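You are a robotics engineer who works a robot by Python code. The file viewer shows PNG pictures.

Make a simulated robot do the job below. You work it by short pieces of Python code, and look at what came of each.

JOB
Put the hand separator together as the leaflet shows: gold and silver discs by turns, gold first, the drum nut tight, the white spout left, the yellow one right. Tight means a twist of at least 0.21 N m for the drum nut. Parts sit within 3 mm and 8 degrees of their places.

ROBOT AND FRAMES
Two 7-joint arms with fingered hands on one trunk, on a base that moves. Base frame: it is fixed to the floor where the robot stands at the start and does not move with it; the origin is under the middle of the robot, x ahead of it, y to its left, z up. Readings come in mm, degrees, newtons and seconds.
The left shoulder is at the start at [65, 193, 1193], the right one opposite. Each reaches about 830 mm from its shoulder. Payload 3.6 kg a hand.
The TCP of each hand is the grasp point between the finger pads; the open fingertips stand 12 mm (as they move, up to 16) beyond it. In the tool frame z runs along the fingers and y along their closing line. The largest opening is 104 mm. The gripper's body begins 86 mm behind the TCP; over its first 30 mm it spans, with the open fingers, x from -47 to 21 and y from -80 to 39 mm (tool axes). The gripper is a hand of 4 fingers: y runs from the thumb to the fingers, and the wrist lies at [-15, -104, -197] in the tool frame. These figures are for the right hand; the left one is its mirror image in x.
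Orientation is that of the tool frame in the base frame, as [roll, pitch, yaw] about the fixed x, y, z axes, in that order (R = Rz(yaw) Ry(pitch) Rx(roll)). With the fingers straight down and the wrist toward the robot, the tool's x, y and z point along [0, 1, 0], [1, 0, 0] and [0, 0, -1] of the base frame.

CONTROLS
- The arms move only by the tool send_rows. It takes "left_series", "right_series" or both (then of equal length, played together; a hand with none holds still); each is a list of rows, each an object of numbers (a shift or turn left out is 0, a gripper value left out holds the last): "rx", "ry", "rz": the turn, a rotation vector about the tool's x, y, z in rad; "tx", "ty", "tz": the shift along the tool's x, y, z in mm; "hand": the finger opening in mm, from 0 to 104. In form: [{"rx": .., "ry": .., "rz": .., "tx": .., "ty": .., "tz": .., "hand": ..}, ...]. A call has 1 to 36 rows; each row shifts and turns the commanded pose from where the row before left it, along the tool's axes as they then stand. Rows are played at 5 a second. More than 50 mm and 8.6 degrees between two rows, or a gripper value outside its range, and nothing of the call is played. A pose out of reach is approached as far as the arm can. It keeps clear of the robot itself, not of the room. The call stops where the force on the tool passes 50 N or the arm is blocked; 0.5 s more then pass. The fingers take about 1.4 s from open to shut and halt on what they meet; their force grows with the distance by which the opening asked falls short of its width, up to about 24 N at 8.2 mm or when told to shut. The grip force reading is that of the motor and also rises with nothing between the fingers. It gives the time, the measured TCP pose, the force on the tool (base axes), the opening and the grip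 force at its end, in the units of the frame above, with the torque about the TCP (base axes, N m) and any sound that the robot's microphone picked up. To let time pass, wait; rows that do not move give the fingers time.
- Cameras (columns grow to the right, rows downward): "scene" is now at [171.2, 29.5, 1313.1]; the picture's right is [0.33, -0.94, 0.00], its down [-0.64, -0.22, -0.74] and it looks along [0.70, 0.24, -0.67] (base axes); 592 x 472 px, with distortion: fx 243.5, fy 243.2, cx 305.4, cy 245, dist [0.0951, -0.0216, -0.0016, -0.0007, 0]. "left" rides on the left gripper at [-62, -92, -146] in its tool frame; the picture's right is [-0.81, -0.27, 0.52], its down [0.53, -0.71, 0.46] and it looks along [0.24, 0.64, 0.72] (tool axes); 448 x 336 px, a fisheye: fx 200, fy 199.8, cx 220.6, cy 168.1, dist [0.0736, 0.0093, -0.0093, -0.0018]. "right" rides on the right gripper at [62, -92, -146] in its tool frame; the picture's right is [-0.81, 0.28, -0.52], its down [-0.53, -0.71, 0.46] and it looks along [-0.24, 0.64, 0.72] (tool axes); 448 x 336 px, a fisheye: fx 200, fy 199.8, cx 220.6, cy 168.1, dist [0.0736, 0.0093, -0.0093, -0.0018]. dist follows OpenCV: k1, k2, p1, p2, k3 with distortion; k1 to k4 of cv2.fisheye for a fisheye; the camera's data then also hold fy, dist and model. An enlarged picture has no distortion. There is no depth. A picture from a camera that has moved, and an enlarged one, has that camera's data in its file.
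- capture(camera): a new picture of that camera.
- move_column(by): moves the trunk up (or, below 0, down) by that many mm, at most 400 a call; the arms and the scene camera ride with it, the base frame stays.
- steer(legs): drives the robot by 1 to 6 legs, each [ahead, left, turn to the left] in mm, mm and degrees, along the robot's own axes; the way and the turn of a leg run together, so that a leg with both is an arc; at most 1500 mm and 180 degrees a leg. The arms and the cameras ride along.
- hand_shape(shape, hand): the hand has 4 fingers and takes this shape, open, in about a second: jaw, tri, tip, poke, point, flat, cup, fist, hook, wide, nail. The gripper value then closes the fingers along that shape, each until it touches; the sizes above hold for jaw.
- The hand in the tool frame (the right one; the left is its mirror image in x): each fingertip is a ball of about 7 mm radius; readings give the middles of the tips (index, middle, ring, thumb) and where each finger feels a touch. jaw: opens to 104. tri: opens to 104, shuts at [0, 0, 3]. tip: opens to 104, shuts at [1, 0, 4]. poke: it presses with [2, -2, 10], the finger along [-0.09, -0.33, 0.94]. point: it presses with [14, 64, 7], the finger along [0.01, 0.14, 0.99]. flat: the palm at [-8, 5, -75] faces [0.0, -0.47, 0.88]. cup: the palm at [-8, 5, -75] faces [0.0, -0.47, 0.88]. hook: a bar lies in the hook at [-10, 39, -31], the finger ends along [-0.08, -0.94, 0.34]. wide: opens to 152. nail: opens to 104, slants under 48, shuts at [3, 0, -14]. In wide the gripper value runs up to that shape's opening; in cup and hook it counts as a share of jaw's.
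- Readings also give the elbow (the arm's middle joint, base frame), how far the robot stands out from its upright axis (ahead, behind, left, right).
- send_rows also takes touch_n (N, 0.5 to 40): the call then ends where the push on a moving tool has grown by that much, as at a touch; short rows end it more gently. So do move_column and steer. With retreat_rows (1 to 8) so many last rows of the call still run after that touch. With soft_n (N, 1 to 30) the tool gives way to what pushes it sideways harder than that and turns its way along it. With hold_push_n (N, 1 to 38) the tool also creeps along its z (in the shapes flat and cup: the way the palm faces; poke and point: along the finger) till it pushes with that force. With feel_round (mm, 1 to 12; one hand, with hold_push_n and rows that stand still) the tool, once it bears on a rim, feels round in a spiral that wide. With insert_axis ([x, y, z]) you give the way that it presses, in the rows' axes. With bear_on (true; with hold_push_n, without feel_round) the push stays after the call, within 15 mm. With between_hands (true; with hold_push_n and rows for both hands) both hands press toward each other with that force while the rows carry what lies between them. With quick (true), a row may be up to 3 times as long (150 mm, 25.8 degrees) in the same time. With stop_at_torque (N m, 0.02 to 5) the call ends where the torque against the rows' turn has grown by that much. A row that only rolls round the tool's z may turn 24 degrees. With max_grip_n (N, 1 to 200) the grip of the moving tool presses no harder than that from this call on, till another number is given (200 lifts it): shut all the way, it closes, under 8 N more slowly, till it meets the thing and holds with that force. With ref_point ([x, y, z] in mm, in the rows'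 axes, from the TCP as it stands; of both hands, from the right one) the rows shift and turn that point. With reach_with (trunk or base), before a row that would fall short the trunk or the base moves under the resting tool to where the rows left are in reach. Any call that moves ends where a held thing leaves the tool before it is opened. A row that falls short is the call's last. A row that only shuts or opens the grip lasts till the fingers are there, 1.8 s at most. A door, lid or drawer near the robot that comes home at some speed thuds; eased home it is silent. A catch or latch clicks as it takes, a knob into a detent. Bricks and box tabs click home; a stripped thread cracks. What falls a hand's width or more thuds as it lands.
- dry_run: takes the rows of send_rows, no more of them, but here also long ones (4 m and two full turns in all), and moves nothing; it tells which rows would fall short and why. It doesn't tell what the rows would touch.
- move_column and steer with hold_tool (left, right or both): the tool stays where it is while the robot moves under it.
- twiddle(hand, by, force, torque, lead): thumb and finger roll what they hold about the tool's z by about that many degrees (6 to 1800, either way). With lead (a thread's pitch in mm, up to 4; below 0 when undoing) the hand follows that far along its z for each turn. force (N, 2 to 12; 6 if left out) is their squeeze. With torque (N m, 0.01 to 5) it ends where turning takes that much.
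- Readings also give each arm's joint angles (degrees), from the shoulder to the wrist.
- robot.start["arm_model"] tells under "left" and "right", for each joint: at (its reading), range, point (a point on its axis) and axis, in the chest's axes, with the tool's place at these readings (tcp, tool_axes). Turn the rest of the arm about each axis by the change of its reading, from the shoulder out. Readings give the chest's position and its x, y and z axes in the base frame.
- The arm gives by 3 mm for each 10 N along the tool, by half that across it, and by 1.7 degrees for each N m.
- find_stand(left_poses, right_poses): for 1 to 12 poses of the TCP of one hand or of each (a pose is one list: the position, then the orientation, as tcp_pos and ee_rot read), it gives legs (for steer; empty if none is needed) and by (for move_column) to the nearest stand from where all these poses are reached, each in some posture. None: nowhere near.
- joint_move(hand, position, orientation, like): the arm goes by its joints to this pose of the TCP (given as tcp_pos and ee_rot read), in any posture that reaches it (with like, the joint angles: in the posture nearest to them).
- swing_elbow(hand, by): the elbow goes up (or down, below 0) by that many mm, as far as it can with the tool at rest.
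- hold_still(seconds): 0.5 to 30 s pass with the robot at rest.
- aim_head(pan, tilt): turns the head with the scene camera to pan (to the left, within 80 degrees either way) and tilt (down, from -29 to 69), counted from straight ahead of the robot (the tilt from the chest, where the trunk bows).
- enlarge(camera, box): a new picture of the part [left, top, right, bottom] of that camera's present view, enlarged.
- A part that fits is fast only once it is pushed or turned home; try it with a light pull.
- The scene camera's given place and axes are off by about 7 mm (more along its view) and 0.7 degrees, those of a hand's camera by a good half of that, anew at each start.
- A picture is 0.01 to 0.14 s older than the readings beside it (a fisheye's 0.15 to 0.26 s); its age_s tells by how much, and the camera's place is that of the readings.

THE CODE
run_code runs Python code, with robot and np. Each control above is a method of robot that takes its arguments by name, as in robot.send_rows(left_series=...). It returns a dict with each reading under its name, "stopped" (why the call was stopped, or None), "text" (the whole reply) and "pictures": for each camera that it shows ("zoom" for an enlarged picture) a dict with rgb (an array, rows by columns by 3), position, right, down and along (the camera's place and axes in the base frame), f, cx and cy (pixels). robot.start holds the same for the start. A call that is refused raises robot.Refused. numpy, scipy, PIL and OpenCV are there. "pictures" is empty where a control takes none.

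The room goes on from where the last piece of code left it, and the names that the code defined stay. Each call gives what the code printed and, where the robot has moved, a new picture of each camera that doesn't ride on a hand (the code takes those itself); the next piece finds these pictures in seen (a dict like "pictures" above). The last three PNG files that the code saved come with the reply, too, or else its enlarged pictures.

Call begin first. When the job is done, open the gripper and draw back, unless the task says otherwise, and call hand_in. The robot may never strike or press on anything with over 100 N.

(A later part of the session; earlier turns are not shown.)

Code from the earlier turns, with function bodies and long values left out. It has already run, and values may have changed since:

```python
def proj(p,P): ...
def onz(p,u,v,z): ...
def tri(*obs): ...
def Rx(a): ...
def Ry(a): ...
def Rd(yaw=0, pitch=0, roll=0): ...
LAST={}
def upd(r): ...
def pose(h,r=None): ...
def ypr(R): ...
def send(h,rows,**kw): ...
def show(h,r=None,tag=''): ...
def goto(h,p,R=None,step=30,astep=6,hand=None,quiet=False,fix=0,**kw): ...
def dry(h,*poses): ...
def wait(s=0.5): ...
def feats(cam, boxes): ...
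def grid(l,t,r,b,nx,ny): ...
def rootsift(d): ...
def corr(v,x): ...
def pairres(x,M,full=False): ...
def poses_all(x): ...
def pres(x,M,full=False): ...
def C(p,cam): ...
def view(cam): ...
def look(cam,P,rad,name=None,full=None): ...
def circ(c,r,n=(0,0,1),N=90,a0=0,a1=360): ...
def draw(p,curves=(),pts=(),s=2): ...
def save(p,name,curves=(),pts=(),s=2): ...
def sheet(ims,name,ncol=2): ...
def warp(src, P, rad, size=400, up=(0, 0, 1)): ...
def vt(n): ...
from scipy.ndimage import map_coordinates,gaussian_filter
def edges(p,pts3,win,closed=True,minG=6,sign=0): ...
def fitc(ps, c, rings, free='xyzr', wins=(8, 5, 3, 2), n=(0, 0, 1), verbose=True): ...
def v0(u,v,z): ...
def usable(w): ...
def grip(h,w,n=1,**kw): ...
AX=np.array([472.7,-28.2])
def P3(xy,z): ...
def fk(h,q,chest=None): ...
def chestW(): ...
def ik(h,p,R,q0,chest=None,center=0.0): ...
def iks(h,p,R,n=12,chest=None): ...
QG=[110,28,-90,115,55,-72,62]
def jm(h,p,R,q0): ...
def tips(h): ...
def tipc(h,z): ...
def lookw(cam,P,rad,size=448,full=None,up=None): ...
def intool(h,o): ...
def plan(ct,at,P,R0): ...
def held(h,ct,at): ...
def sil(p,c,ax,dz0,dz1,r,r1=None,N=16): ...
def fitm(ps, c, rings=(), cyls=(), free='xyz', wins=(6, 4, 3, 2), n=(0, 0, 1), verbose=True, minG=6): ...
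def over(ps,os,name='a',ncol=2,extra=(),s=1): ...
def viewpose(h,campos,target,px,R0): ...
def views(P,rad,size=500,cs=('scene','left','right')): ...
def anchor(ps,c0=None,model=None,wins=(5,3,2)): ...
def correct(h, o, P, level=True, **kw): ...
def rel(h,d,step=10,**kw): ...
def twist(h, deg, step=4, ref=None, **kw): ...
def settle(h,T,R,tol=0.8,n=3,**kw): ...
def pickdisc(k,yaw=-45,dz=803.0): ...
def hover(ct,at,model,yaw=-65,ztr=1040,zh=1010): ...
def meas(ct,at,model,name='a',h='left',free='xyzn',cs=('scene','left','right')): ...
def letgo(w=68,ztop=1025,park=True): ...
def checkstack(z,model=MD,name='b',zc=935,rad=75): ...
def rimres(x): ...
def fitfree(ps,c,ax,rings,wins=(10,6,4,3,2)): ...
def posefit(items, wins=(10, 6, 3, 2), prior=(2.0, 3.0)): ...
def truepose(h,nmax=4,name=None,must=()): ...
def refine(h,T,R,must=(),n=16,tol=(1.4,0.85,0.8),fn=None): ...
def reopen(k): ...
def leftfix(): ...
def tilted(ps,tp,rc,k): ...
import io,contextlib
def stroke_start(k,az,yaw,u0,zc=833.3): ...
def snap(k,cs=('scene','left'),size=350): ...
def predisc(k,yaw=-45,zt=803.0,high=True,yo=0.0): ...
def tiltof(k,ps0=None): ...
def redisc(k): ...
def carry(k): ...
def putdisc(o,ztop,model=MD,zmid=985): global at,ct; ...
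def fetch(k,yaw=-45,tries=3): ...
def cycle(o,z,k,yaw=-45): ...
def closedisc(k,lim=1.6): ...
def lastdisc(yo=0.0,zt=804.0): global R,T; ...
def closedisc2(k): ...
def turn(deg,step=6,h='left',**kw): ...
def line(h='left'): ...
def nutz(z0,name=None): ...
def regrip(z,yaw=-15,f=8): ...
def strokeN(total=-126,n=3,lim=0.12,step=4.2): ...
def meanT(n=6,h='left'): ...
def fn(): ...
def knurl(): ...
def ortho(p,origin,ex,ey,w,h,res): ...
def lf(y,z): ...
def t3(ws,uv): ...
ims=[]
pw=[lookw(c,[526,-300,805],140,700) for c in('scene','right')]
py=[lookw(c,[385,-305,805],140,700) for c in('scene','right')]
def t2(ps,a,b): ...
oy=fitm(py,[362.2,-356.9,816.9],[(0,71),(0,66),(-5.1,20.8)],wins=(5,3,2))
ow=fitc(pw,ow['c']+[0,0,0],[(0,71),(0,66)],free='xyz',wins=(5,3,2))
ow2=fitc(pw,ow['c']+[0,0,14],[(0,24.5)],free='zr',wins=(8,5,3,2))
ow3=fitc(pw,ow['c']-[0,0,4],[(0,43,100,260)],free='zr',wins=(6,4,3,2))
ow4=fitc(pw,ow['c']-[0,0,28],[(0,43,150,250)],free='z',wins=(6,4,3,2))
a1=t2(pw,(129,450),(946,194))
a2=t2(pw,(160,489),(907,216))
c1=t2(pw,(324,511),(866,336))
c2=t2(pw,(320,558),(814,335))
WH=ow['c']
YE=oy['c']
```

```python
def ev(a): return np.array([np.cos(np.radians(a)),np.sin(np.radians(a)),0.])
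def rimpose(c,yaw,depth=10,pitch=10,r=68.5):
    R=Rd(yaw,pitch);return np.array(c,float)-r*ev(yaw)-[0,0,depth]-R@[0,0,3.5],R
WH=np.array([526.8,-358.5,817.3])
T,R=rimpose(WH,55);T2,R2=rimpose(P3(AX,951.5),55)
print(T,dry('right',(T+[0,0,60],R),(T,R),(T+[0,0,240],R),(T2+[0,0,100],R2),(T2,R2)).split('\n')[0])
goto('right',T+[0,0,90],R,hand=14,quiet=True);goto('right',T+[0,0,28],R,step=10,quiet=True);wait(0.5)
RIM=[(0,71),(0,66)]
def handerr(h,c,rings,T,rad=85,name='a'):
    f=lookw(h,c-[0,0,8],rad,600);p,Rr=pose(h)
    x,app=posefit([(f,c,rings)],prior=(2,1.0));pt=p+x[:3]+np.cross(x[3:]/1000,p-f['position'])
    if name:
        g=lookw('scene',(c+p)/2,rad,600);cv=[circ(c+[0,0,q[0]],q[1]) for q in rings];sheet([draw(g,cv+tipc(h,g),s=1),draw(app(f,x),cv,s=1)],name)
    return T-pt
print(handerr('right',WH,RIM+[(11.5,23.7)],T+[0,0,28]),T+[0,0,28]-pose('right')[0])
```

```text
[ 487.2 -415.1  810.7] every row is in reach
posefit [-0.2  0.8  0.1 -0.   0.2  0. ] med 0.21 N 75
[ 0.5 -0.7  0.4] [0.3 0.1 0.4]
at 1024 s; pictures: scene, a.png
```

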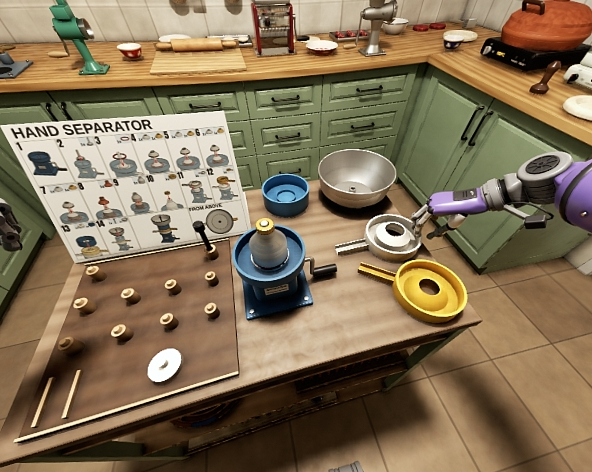

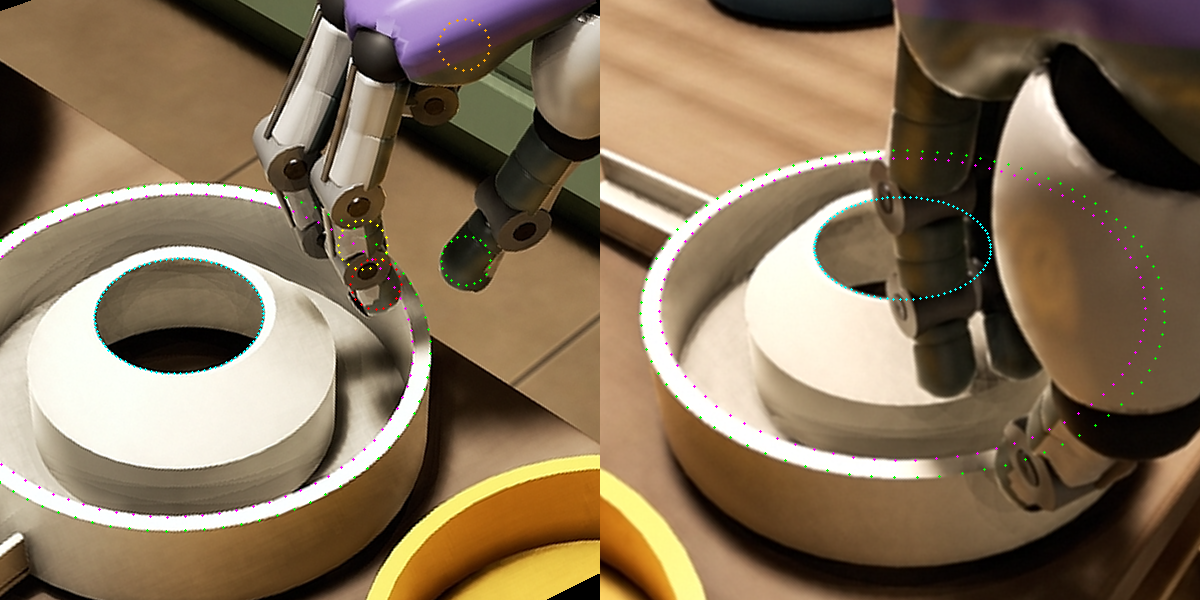

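```python
r=rel('right',[0.4,-0.4,-27.6],step=3,touch_n=2.5);assert not r['stopped']
wait(0.5);e=handerr('right',WH,RIM+[(11.5,23.7)],T,name=None);print(e,e@R)
grip('right',8,1,max_grip_n=200);r=grip('right',0,4);show('right');print(r['right_fingertips'])
p,Rr=pose('right');ctw=(WH-p)@Rr;atw=Rr.T@[0,0,1.]
rel('right',[0,0,30],step=3,quiet=True);wait(1);show('right')
c,ax=held('right',ctw,atw)
ps=views(c-[0,0,10],100,600,cs=('scene','right'));sheet([draw(z,[circ(c,71,ax)],s=1) for z in ps],'a')
```

```text
[right] t=1026.0 p=[ 487.7 -415.5  811.7] ypr=[55.  10.  -0.2] F=[-0.6 -0.  -0.7] T=[0.04, -0.04, 0.02] gap=12.5 gf=0.1 stop=None
    > right_touch: [-, [-6.9, 33.8, 1.2], -, -]
    > right joints allow a turn about the tool's z of: [30.0, -50.0]
posefit [-2.5 -1.2  0.  -0.1  0.2 -0. ] med 0.46 N 80
[ 2.1  1.5 -0.9] [-0.8  2.3  1.4]
[right] t=1028.9 p=[ 487.6 -415.4  811.6] ypr=[55.   9.9 -0.2] F=[-0.  -0.3 -0.7] T=[0.03, -0.0, 0.0] gap=5.8 gf=24.5 stop=None
    > left_mean force: [0.21, -0.02, 0.29]
    > right_mean force: [-0.14, 0.13, 0.15]
    > right_touch: [[7.7, 3.1, 1.7], [-7.5, 3.4, 1.3], -, [0.7, 0.2, 1.7]]
    > right joints allow a turn about the tool's z of: [30.0, -50.0]
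[[8.0, 8.1, 3.1], [-7.1, 7.9, 1.4], [-24.9, -3.7, -66.3], [0.7, -5.2, 1.0]]
[right] t=1032.4 p=[ 486.5 -415.9  841.5] ypr=[55.   9.8 -0.2] F=[-0.5  0.1 -0.8] T=[-0.05, 0.06, -0.02] gap=4.2 gf=24.0 stop=None
    > left_mean force: [-0.07, -0.18, 0.13]
    > right_mean force: [0.03, 0.25, -0.86]
    > right_touch: [[10.2, 3.0, 2.2], [-5.8, 4.7, -0.1], -, [1.9, -1.8, 2.0]]
at 1032 s; pictures: scene, a.png
```

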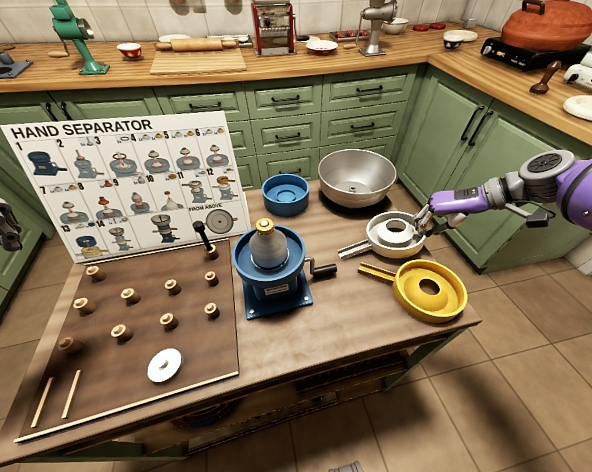

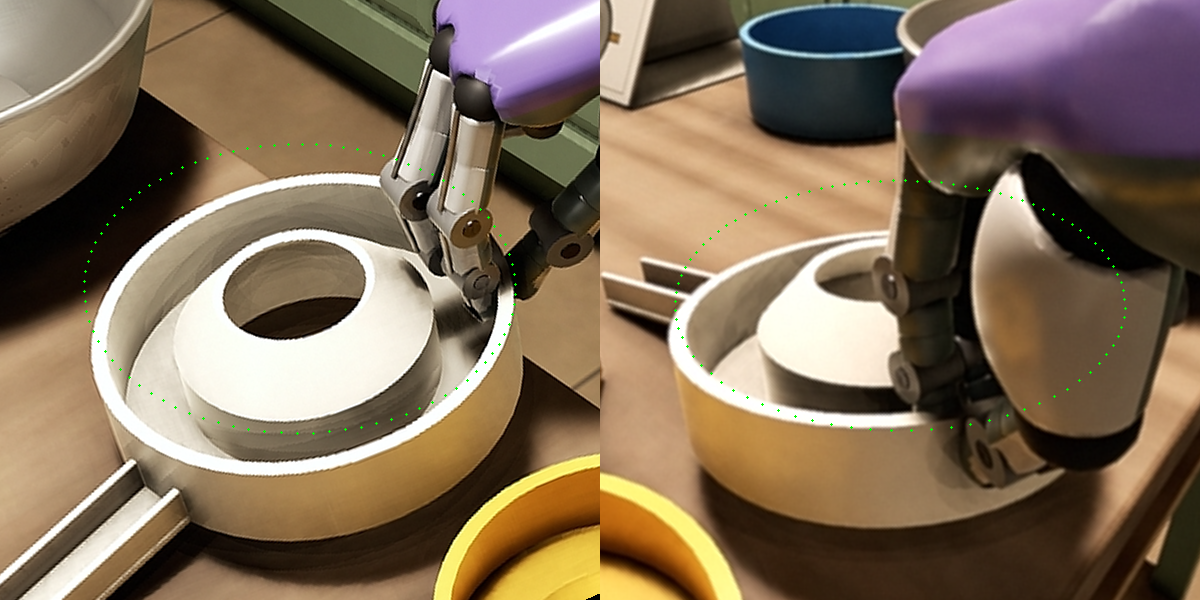

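```python
MW=dict(rings=[(0,71),(0,66),(11.5,23.7),(-5,44,60)])
def measure(h,ct,at,model,rad=100,cs=('scene','right'),name='a',wins=(14,10,6,4,3,2),anch=False,zc=None,size=600,extra=None):
    c,ax=held(h,ct,at);ps=views(c-[0,0,10] if zc is None else P3(c,zc),rad,size,cs=cs)
    if anch: anchor(ps,*anch)
    o=fitm(ps,c,n=ax,free='xyzn',wins=wins,**model);o['ps']=ps
    over(ps,[o],name,ncol=3,extra=extra(o) if extra else ());return o
def sagged(ct,at,deg):
    Q=Rx(-deg);pv=np.array([0,0,3.]);return pv+Q@(ct-pv),Q@at
p,Rr=pose('right');best=None
for d in(-8,-10,-12,8,10,12):
    c_,a_=sagged(ctw,atw,d);c,ax=held('right',c_,a_)
    if c[2]>held('right',ctw,atw)[0][2]: continue
    o=fitm(ps,c,n=ax,free='xyzn',wins=(14,10,6,4,3,2),**MW)
    if best is None or o['N']/o['med']>best['N']/best['med']: best=o
o=best;over(ps,[o],'b');ct,at=intool('right',o);print(ct,np.degrees(at))
T,R=plan(ct,at,o['c']+[0,0,25],Rr);print(ypr(R))
goto('right',T,R,step=4,astep=2);wait(1.5)
o=measure('right',ct,at,MW);print(intool('right',o)[0],np.degrees(intool('right',o)[1]))
```

```text
c [ 522.  -355.4  835.9] tilt [6.3 7.8] med 0.35 N 401
c [ 522.  -355.4  835.8] tilt [6.4 7.8] med 0.36 N 401
c [ 522.  -355.4  835.8] tilt [6.4 7.8] med 0.36 N 399
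[ 5.6 67.9 17.4] [ -0.9  19.5 -53.9]
[55.2 19.9 -1. ]
[right] t=1034.0 p=[ 487.4 -415.4  854.5] ypr=[55.4 20.  -1.1] F=[-0.1  0.8 -0.1] T=[-0.03, 0.03, 0.0] gap=4.6 gf=24.2 stop=None
    > right_touch: [[11.4, 2.3, 2.7], [-6.0, 4.1, 0.8], -, [2.6, -0.8, 2.3]]
    > right joints allow a turn about the tool's z of: [40.0, -90.0]
c [ 527.7 -354.5  860.7] tilt [-1.4  1.4] med 0.55 N 151
[ 1.9 70.5 19. ] [  1.   19.8 -53.8]
at 1035 s; pictures: scene, b.png, a.png
```

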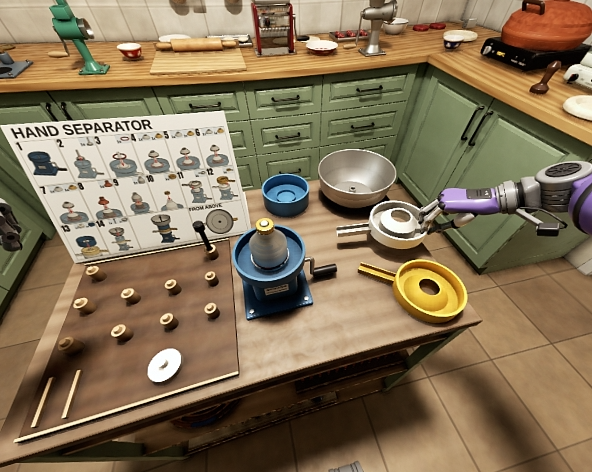

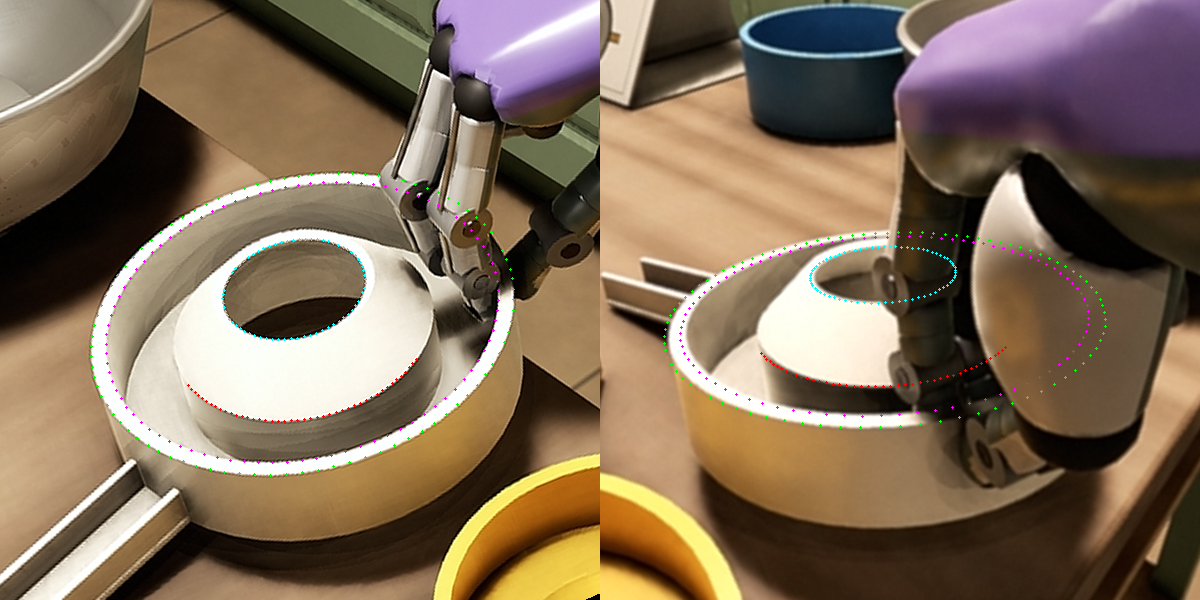

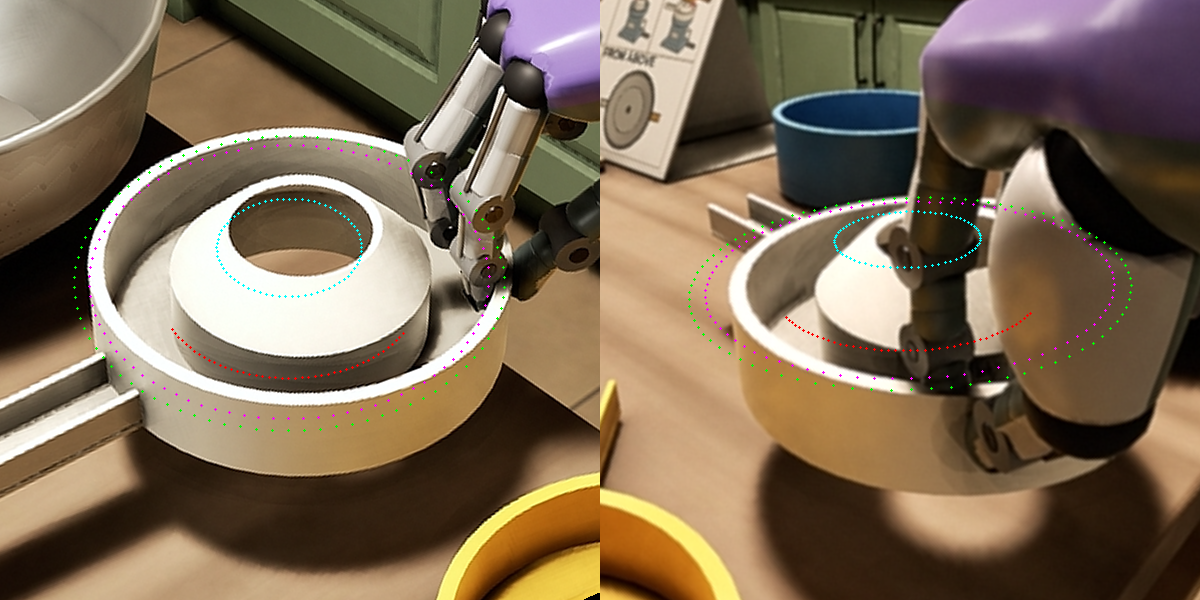

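```python
def multifit(ps,c,ax,model,offs=None):
    best=None
    offs=offs or [(dx,dy,dz) for dx in(-8,0,8) for dy in(-8,0,8) for dz in(-4,4)]
    for d in offs:
        o=fitm(ps,np.array(c)+d,n=ax,free='xyzn',wins=(14,8,4,2),verbose=False,**model);o['score']=o['N']/max(o['med'],0.25)
        if best is None or o['score']>best['score']: best=o
    print('c',best['c'],'tilt',np.degrees(best['ax'][:2]),'med %.2f N %d'%(best['med'],best['N']));return best
o=multifit(o['ps'],[530,-360,861],[0,0,1],MW);ct,at=intool('right',o);print(ct,np.degrees(at))
wait(3);show('right');print(LAST['right_fingertips'])
o=measure('right',ct,at,MW);print(intool('right',o)[0],np.degrees(intool('right',o)[1]))
```

```text
c [ 531.1 -362.8  861. ] tilt [-0.  -0.4] med 0.26 N 361
[-5.6 66.  17.2] [ -1.1  19.2 -54. ]
[right] t=1038.5 p=[ 487.5 -415.2  854.6] ypr=[55.4 20.1 -1.1] F=[ 0.2  0.4 -0.9] T=[-0.06, 0.04, -0.01] gap=5.4 gf=23.9 stop=None
    > left_mean force: [0.01, 0.06, 0.0]
    > right_mean force: [0.14, -0.12, -0.78]
    > right_touch: [[7.0, 3.4, 2.0], [-6.4, 2.0, 0.1], -, [2.0, -0.4, 1.9]]
[[7.1, 7.3, 2.6], [-7.5, 6.8, 2.0], [-24.9, -3.7, -66.3], [2.9, -4.5, 1.1]]
c [ 536.1 -367.5  862.7] tilt [-0.9 -2.2] med 0.27 N 420
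[-12.6  65.6  15.6] [ -1.5  17.4 -54.6]
at 1038 s; pictures: scene, a.png
```

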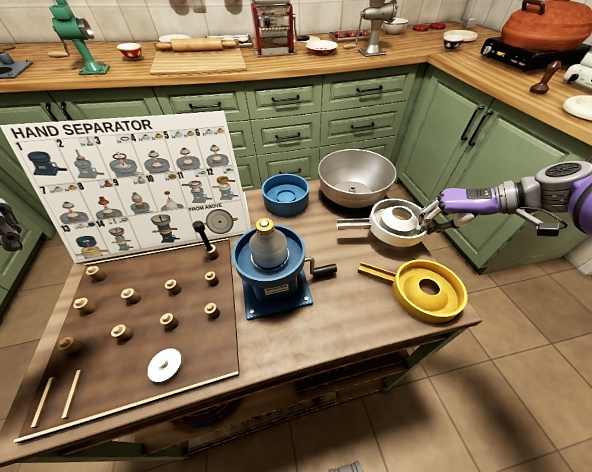

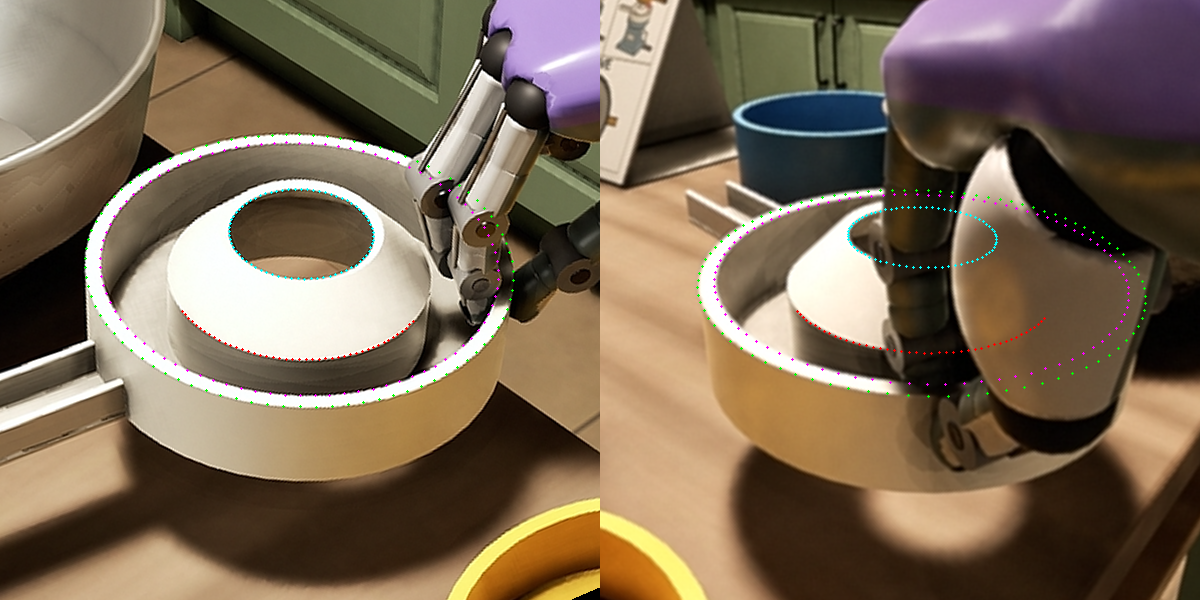

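```python
r=rel('right',[-6,6,-36],step=6,quiet=True)
r=rel('right',[0,0,-14],step=2,touch_n=2.5)
grip('right',13,2)
r=rel('right',[0,0,60],step=4,touch_n=4)
goto('right',[500,-400,940],Rd(55),quiet=True);wait(0.5)
pw=[lookw(c,[526,-300,805],140,700) for c in('scene','right')]
o=multifit(pw,[528,-361,817.5],[0,0,1],MW,[(dx,dy,0) for dx in(-8,0,8) for dy in(-8,0,8)]);over(pw,[o])
```

```text
[right] t=1042.0 p=[ 480.2 -409.1  811.4] ypr=[55.1 20.  -1. ] F=[0.2 1.1 0.9] T=[-0.02, 0.02, 0.0] gap=5.9 gf=23.9 stop=stopped in row 6 (right hand): the force on the tool changed by as much as was asked; the commanded pose now lies on the row's line, as far along as the tool got
    > right_touch: [[5.0, 3.8, 1.9], [-9.2, 2.6, 0.6], -, [-0.6, 0.5, 3.0]]
    > right joints allow a turn about the tool's z of: [50.0, -90.0]
    > stopped in row 6 (right hand): the force on the tool changed by as much as was asked; the commanded pose now lies on the row's line, as far along as the tool got
[right] t=1047.2 p=[ 481.7 -409.6  872.5] ypr=[55.3 20.  -1.1] F=[0.3 0.1 0.1] T=[0.01, 0.01, -0.03] gap=13.9 gf=0.1 stop=None
    > right joints allow a turn about the tool's z of: [40.0, -100.0]
c [ 526.1 -356.   817. ] tilt [-0.  0.] med 0.28 N 543
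at 1049 s; pictures: scene, a.png
```

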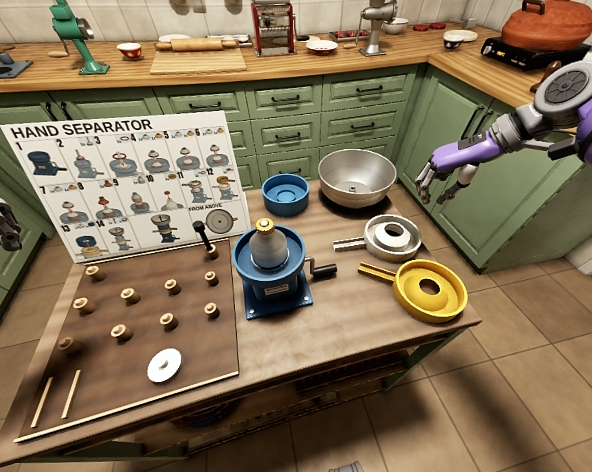

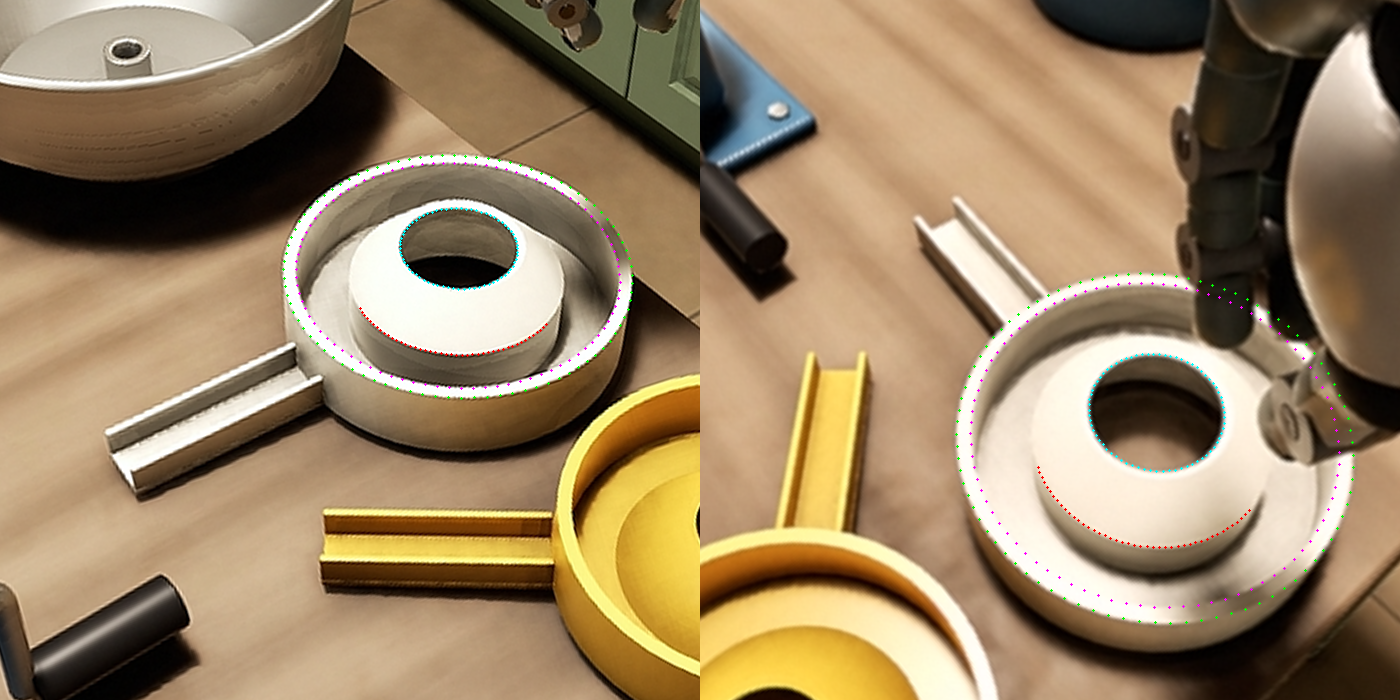

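```python
WH=o['c'].copy();a1=t2(pw,(107,433),(958,199));a2=t2(pw,(131,472),(917,218));AZW=np.degrees(np.arctan2(*((a1+a2)/2-WH)[1::-1]));print(AZW)
q0=LAST['right_joint angles']
for nm,p,yaw in [('wpick',WH+109*ev(AZW)-[0,0,18],AZW-90),('wplace',P3(AX,933)+109*ev(88.9),-1),('wplacehi',P3(AX,1040)+109*ev(88.9),-1),('ypick',YE+90*ev(48.8)-[0,0,18],138.8),('ypickhi',YE+90*ev(48.8)+[0,0,230],138.8),('yplace',P3(AX,965)+90*ev(-91.1),-1),('yplacehi',P3(AX,1040)+90*ev(-91.1),-1)]:
    q,e,mg,el=ik('right',np.array(p,float),Rd(yaw),q0,center=1);print(nm,p,yaw,np.round(q),'err',round(e),'margin',round(mg),el)
```

```text
[ 555.3 -203.3  796.1] [0.2 0.2]
[ 533.6 -200.1  795.9] [0.1 0.1]
83.23312408527228
wpick [ 539.  -247.7  799. ] -6.76687591472772 [ 69.  54. -65. 102.  29. -60.  62.] err 0 margin 42 [ 213.1 -429.2 1053.4]
wplace [474.8  80.8 933. ] -1 [106.  11. -92. 107.  43. -93.  96.] err 0 margin 22 [ 372.2 -221.7 1141.1]
wplacehi [ 474.8   80.8 1040. ] -1 [130.  11. -97. 107.  66. -88. 100.] err 0 margin 27 [ 367.9 -220.1 1269.8]
ypick [ 420.9 -287.8  800. ] 138.8 [  93.   54.  -92.   76.  115.  -85. -123.] err 0 margin 30 [ 257.  -426.  1113.7]
ypickhi [ 420.9 -287.8 1048. ] 138.8 [ 121.   61.  -88.   88.  128. -108. -104.] err 0 margin 7 [ 241.8 -450.2 1211. ]
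yplace [ 471.  -118.2  965. ] -1 [ 95.  48. -74. 130.  44. -91.  77.] err 0 margin 14 [ 282.6 -405.7 1122.6]
yplacehi [ 471.  -118.2 1040. ] -1 [113.  49. -78. 129.  59. -92.  78.] err 0 margin 15 [ 292.4 -407.5 1191.4]
at 1049 s; pictures: none, as the robot has not moved
```

```python
R=Rd(50,0.9);T=WH-[0,0,10.5]-R@[0,-0.4,3.5]
goto('right',T+[0,0,70],R,hand=93,quiet=True);goto('right',T+[0,0,22],R,step=10,quiet=True)
WR=RIM+[(11.5,23.7),(-5,44,70)]
def fn():
    with contextlib.redirect_stdout(io.StringIO()): return handerr('right',WH,WR,T+[0,0,22],name=None)
print(refine('right',T,R,fn=fn,tol=(1.0,0.8,2)));print(handerr('right',WH,WR,T+[0,0,22]),LAST['right_fingertips'])
```

```text
err tool [ 0.7 -0.4 -1.8]
True
posefit [ 0.4 -0.4 -1.   0.2  0.1 -0. ] med 0.25 N 124
[-0.8  0.2  1.8] [[9.1, 53.1, 3.8], [-9.3, 54.8, 4.2], [-24.4, -7.2, -56.1], [0.0, -54.1, 2.5]]
at 1052 s; pictures: scene, a.png
```

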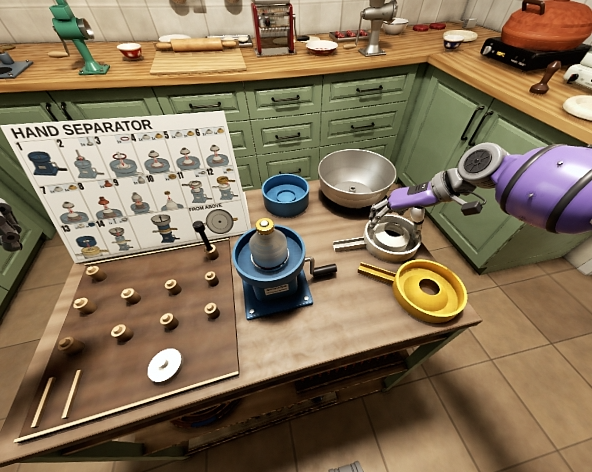

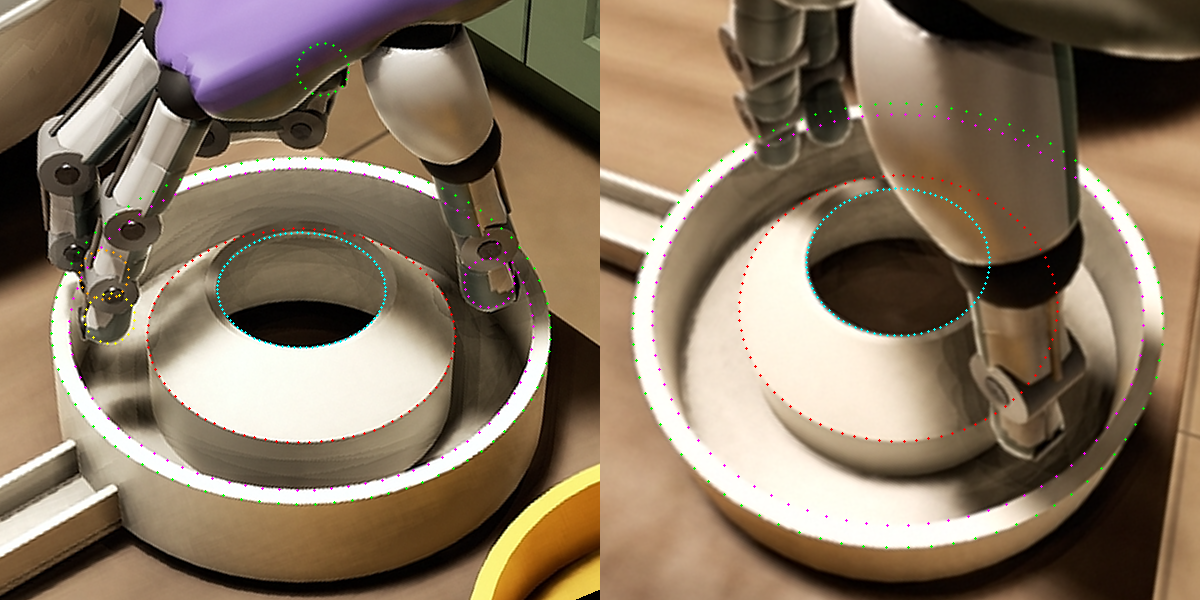

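```python
r=rel('right',np.array([-0.6,0.2,-21])-0.8*ev(50),step=2,touch_n=2.5)
if not r['stopped']:
    r=grip('right',0,5,max_grip_n=12);show('right');print(r['right_fingertips'])
    p,Rr=pose('right');ct=(WH-p)@Rr;at=Rr.T@[0,0,1.]
    rel('right',[0,0,25],step=3,quiet=True);wait(1)
    o=measure('right',ct,at,MW);ct,at=intool('right',o);print(ct,np.degrees(at));wait(3)
    o=measure('right',ct,at,MW);ct,at=intool('right',o);print(ct,np.degrees(at));show('right')
```

```text
[right] t=1054.7 p=[ 526.8 -354.7  810.9] ypr=[50.   1.4  0. ] F=[-0.7 -0.2  0.7] T=[0.04, -0.07, 0.0] gap=92.3 gf=0.0 stop=None
    > right_touch: [-, [-9.0, 66.9, -6.2], -, -]
    > right joints allow a turn about the tool's z of: [20.0, -60.0]
[right] t=1056.6 p=[ 526.4 -355.6  810.2] ypr=[50.   1.3  0. ] F=[ 0.1  0.7 -0.1] T=[-0.01, -0.02, 0.03] gap=81.5 gf=12.3 stop=None
    > left_mean force: [-0.2, -0.06, 0.14]
    > right_mean force: [0.02, 0.14, 0.03]
    > right_touch: [[8.5, 42.7, 3.4], [-9.3, 43.6, 4.3], -, [-0.2, -43.4, 2.6]]
    > right joints allow a turn about the tool's z of: [20.0, -60.0]
[[9.1, 47.2, 4.2], [-8.3, 47.8, 4.1], [-24.8, -4.9, -65.4], [0.4, -48.3, 3.1]]
c [ 527.4 -355.1  842.8] tilt [-0.2  0.1] med 0.28 N 465
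[-1.1  0.3 -6.5] [  0.3   1.2 -57.3]
c [ 527.4 -355.1  842.9] tilt [-0.2  0.2] med 0.48 N 472
[-1.1  0.3 -6.6] [  0.4   1.3 -57.3]
[right] t=1062.7 p=[ 526.4 -354.5  836.3] ypr=[50.   1.3  0.1] F=[ 0.7  0.9 -1. ] T=[-0.0, -0.02, 0.02] gap=81.0 gf=11.5 stop=None
    > left_mean force: [-0.07, 0.22, -0.08]
    > right_mean force: [0.12, 0.03, -0.87]
    > right_touch: [[9.4, 42.5, 2.9], [-7.9, 43.0, 3.7], -, [0.2, -43.4, 1.6]]
at 1063 s; pictures: scene, a.png
```

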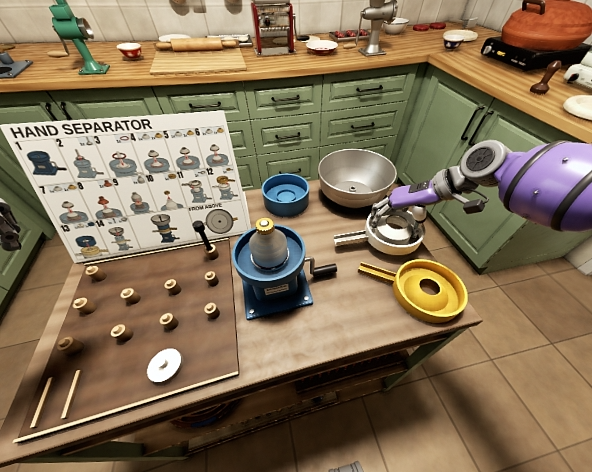

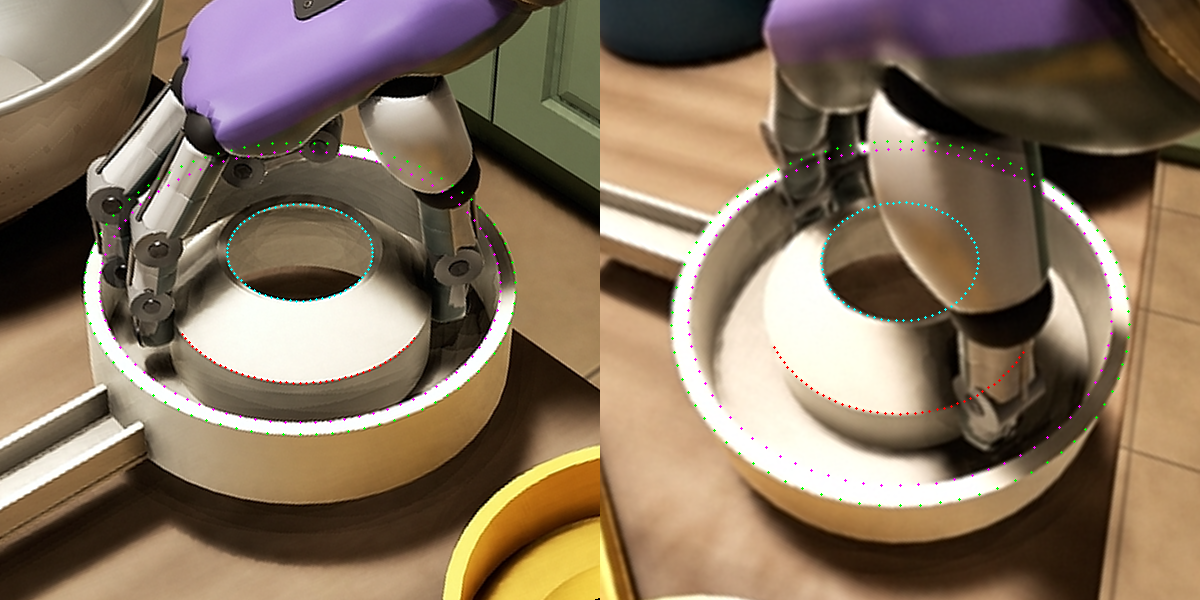

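```python
for cp in([300,250,1050],[350,300,1050],[420,320,1040]):
  for y0 in (-30,-55):
    T_,R_=viewpose('left',cp,P3(AX,950),(330,115),Rd(y0))
    q,e,mg,el=ik('left',T_,R_,LAST['left_joint angles'],center=1);print(cp,T_,ypr(R_),np.round(q),round(e),round(mg),el,dry('left',(T_+[0,0,60],R_),(T_,R_)).split('\n')[0][:90])
```

```text
[300, 250, 1050] [448.9 206.5 952.3] [-23.5  27.3 -15.9] [ 84.  88. -85. 128.  19.  -7.  70.] 0 16 [  99.9  504.9 1175.3] every row is in reach
[300, 250, 1050] [462.9 205.8 978.3] [-34.8  33.9  -2.1] [ 74.  88. -72. 130.   0.  -7.  77.] 0 14 [  98.4  505.1 1175.9] every row is in reach
[350, 300, 1050] [480.3 226.7 943.8] [-30.4  24.5 -22. ] [ 64.  80. -58. 110. 135. -22. -44.] 0 29 [ 124.2  497.5 1143.3] every row is in reach
[350, 300, 1050] [496.  225.2 968. ] [-40.2  32.   -9.5] [ 60.  80. -50. 111. 138. -20. -58.] 0 26 [ 122.6  497.3 1140.4] every row is in reach
[420, 320, 1040] [524.  219.8 927. ] [-38.2  21.6 -28.2] [ 59.  58. -36.  87. 121. -53. -40.] 0 43 [ 180.5  451.4 1058.1] every row is in reach
[420, 320, 1040] [541.3 216.7 949.3] [-46.5  29.9 -16.9] [ 58.  57. -32.  88. 121. -51. -51.] 0 43 [ 182.4  447.7 1052.9] every row is in reach
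at 1063 s; pictures: scene
```

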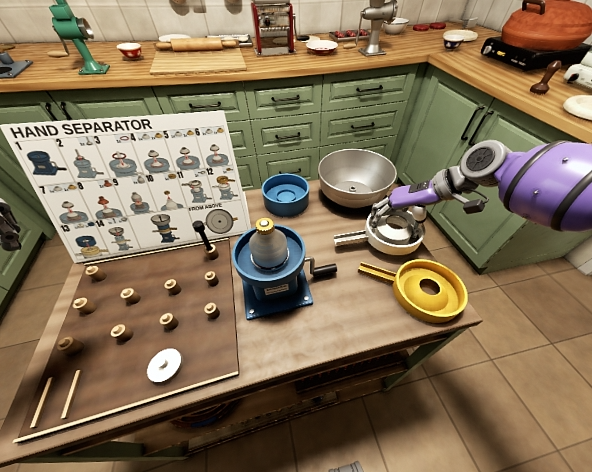

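```python
TVL,RVL=viewpose('left',[330,280,1040],P3(AX,950),(330,115),Rd(-55));print(TVL)
goto('left',TVL+[0,20,50],RVL,hand=10,quiet=True);goto('left',TVL,RVL,quiet=True)
upd(robot.aim_head(pan=-3,tilt=50))
p,Rr=pose('right');goto('right',[p[0]-15,p[1],1045],Rr,step=15,quiet=True)
T,R=plan(ct,at,P3(AX,1052),Rd(55.7,1.2));r=goto('right',T,R,step=15,quiet=True);assert not r['stopped']
T,R=plan(ct,at,P3(AX,1010),Rd(55.7,1.2));r=goto('right',T,R,step=8,touch_n=3,quiet=True);assert not r['stopped'];wait(0.5)
ANC=(P3(AX,919.5),dict(rings=[(0,71,80),(0,65.8,80),(-30,71,60)]))
ps=views(P3(AX,950),110,600)
o0=fitc([ps[0],ps[1]],P3(AX,890),[(0,71,110,190)],free='z',wins=(12,6,3,2))
c,ax=held('right',ct,at);o=fitm(ps,c,n=ax,free='xyzn',wins=(8,6,4,3,2),**MW);over(ps,[o],ncol=3,extra=[circ(P3(AX,919.5),71)]+o0['curves'])
```

```text
[483.9 214.8 964.7]
c [472.7 -28.2 892.4] r [71.] dz [0.] tilt [0. 0.] med 0.39 N 97
c [ 470.8  -28.9 1009.6] tilt [ 0.1 -0.1] med 0.51 N 600
at 1077 s; pictures: scene, a.png
```

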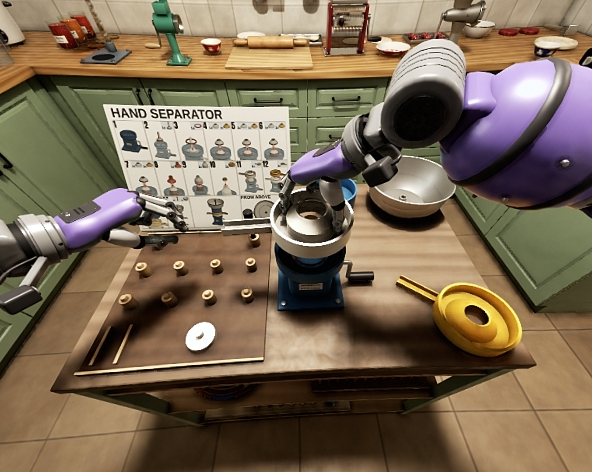

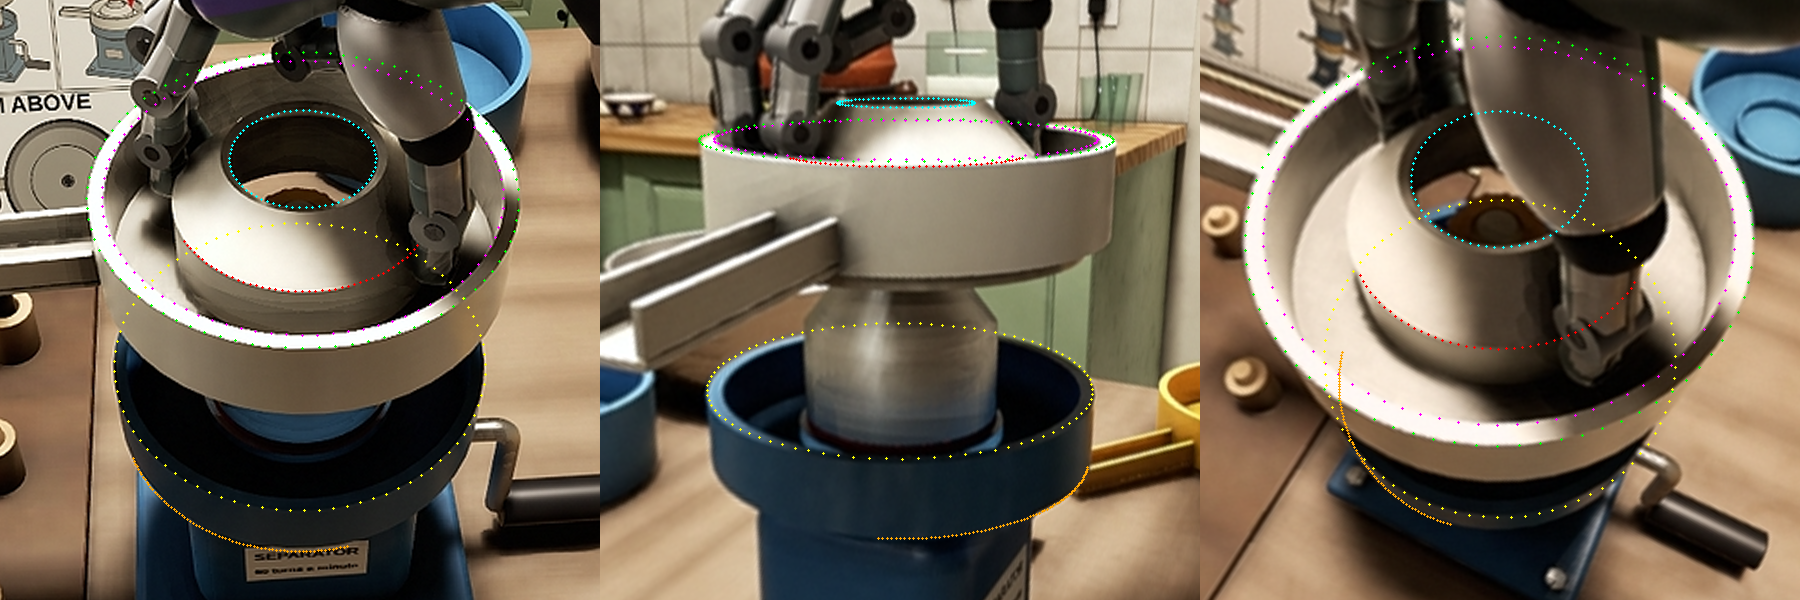

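```python
def anchor2(ps,c0,model):
    out=[]
    for p in ps:
        x,app=None,None
        o=fitm(p,c0,free='xyz',wins=(5,3,2),verbose=False,**model);d=o['c']-c0;d-=p['along']*(d@p['along'])
        if np.linalg.norm(d)<3.5 and o['N']>25: p['position']=p['position']-d
        out.append((np.round(d,1).tolist(),o['N']))
    print('anchor',out);return ps
AH=dict(rings=[(0,71,75),(-28.5,71,60)],cyls=[(-25,-3,71)])
def chan(c,az,ax=(0,0,1)):
    e=ev(az);n=ev(az+90);ax=np.array(ax);out=[]
    for s_ in(-12,12,-9.5,9.5):
        P=np.array([e*r_+n*s_+[0,0,-12.3-(r_-72)*0.095] for r_ in np.linspace(80,152,20)]);P[:,2]-=P[:,:2]@ax[:2];out.append(c+P)
    return out
def chanaz(c,az,name='b',cs=('scene',)):
    z=lookw(cs[0],c+ev(az)*110-[0,0,16],60,500);best=None
    for a0 in az+np.arange(-8,8.1,0.5):
        sc=0
        for cv in chan(c,a0):
            uv=proj(z,cv);edges(z,cv,2);t=uv[-1]-uv[0];t/=np.linalg.norm(t);nn=np.array([t[1],-t[0]])
            I=lambda q:np.stack([map_coordinates(z['_g'][...,k],[q[:,1],q[:,0]],order=1,mode='nearest') for k in range(3)],1)
            sc+=np.linalg.norm(I(uv+1.5*nn)-I(uv-1.5*nn),axis=1).mean()
        if best is None or sc>best[0]: best=(sc,a0)
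    save(z,name,chan(c,best[1]),s=1);return best[1]
ps=anchor2(ps[:2],P3(AX,919.5),AH);o=fitm(ps,o['c'],n=o['ax'],free='xyzn',wins=(4,3,2),**MW);ct,at=intool('right',o)
r=correct('right',o,P3(AX+0.2*(o['c'][:2]-AX),966),step=4,touch_n=3,level=False);wait(0.5)
def meas2(h,ct,at,model,anc,zc,rad=100,name='a',cs=('scene','left')):
    c,ax=held(h,ct,at);ps=anchor2(views(P3(AX,zc),rad,700,cs=cs),*anc)
    o=fitm(ps,c,n=ax,free='xyzn',wins=(8,6,4,3,2),**model);o['ps']=ps
    oa=fitm(ps,anc[0],free='xyz',wins=(2,),verbose=False,**anc[1]);over(ps,[o,oa],name);return o
MW2=dict(rings=MW['rings']+[(-32,71,60)],cyls=[(-29,-3,71)])
o=meas2('right',ct,at,MW2,(P3(AX,919.5),AH),935);print('az',chanaz(o['c'],89))
```

```text
anchor [([-0.1, 0.5, -0.1], 139), ([-0.2, -0.5, 1.5], 127)]
c [ 471.6  -29.9 1008.9] tilt [-0.4  0.5] med 0.34 N 417
[right] t=1080.0 p=[472.5 -29.2 961.4] ypr=[55.7  1.3  0.5] F=[ 0.6 -0.7 -0.6] T=[-0.05, 0.03, 0.0] gap=82.5 gf=11.8 stop=None
    > right_touch: [[7.7, 42.6, 2.5], [-8.7, 42.9, 3.6], -, [0.1, -43.5, 1.6]]
    > right joints allow a turn about the tool's z of: [150.0, -180.0]
anchor [([-0.1, 0.4, -0.1], 146), ([-0.5, -0.6, 0.8], 65)]
c [473.3 -29.5 966.2] tilt [ 0.2 -0.3] med 0.29 N 476
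az 84.0
at 1080 s; pictures: scene, a.png, b.png
```

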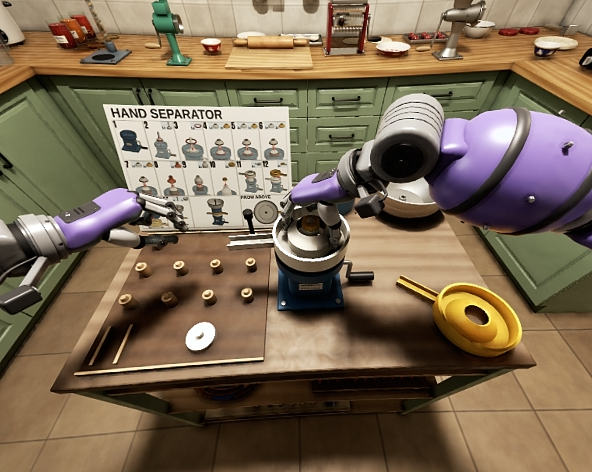

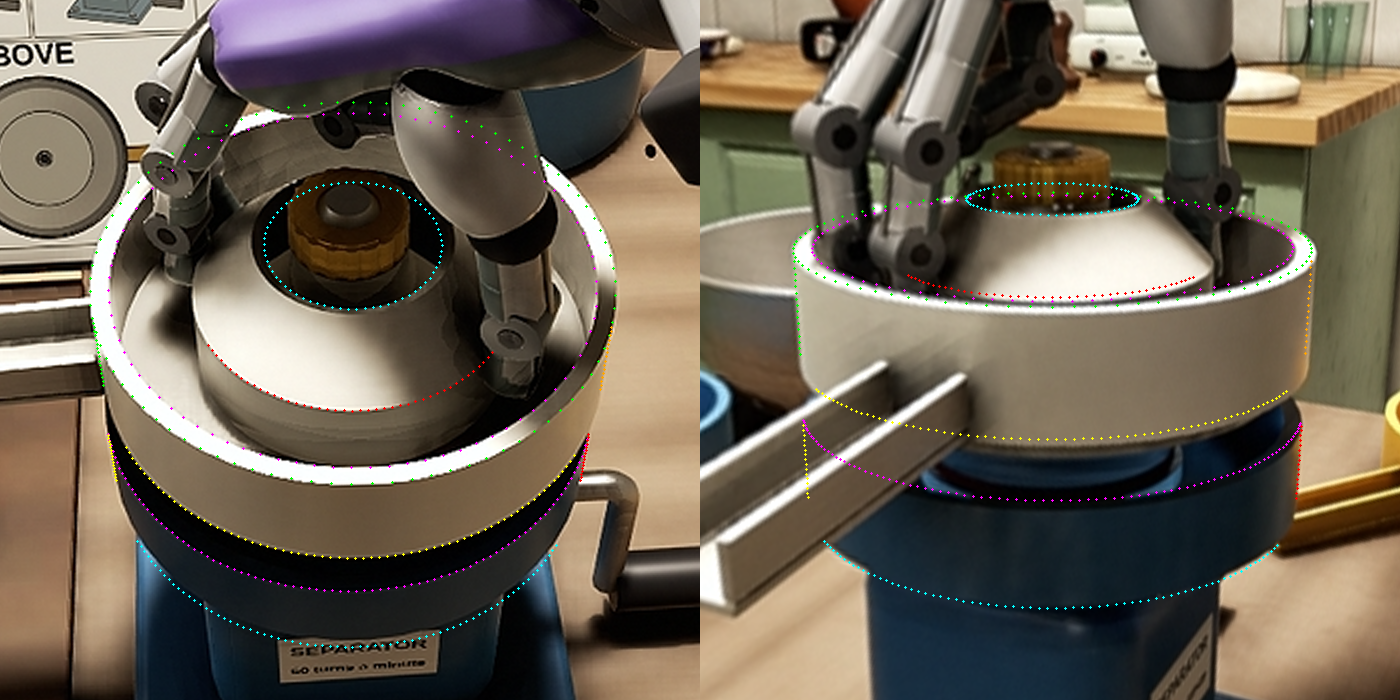

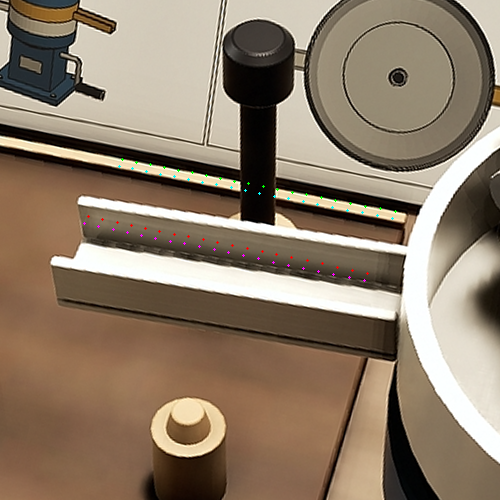

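```python
z=lookw('scene',o['c']+ev(89)*110-[0,0,16],60,500);pl=o['ps'][1]
for nm,a,b in(('near tip',(53,259),(22,540)),('near root',(396,312),(263,376)),('far root',(405,248),(185,365))):
    X,res=tri((z,*a),(pl,*b));d=X-o['c'];print(nm,d,res)
    if nm=='near tip': zt=X[2]
e=(onz(z,53,259,zt)+onz(z,80,198,zt))/2-o['c'];print(e,np.degrees(np.arctan2(e[1],e[0])))
```

```text
near tip [ -9.8 156.  -20.3] [0.6 0.6]
near root [-10.3  71.7 -16. ] [1.1 1.1]
far root [  9.7  73.6 -15.6] [1.2 1.2]
[  1.7 156.2 -20.3] 89.39422435389798
at 1080 s; pictures: 2335_zoom.png
```

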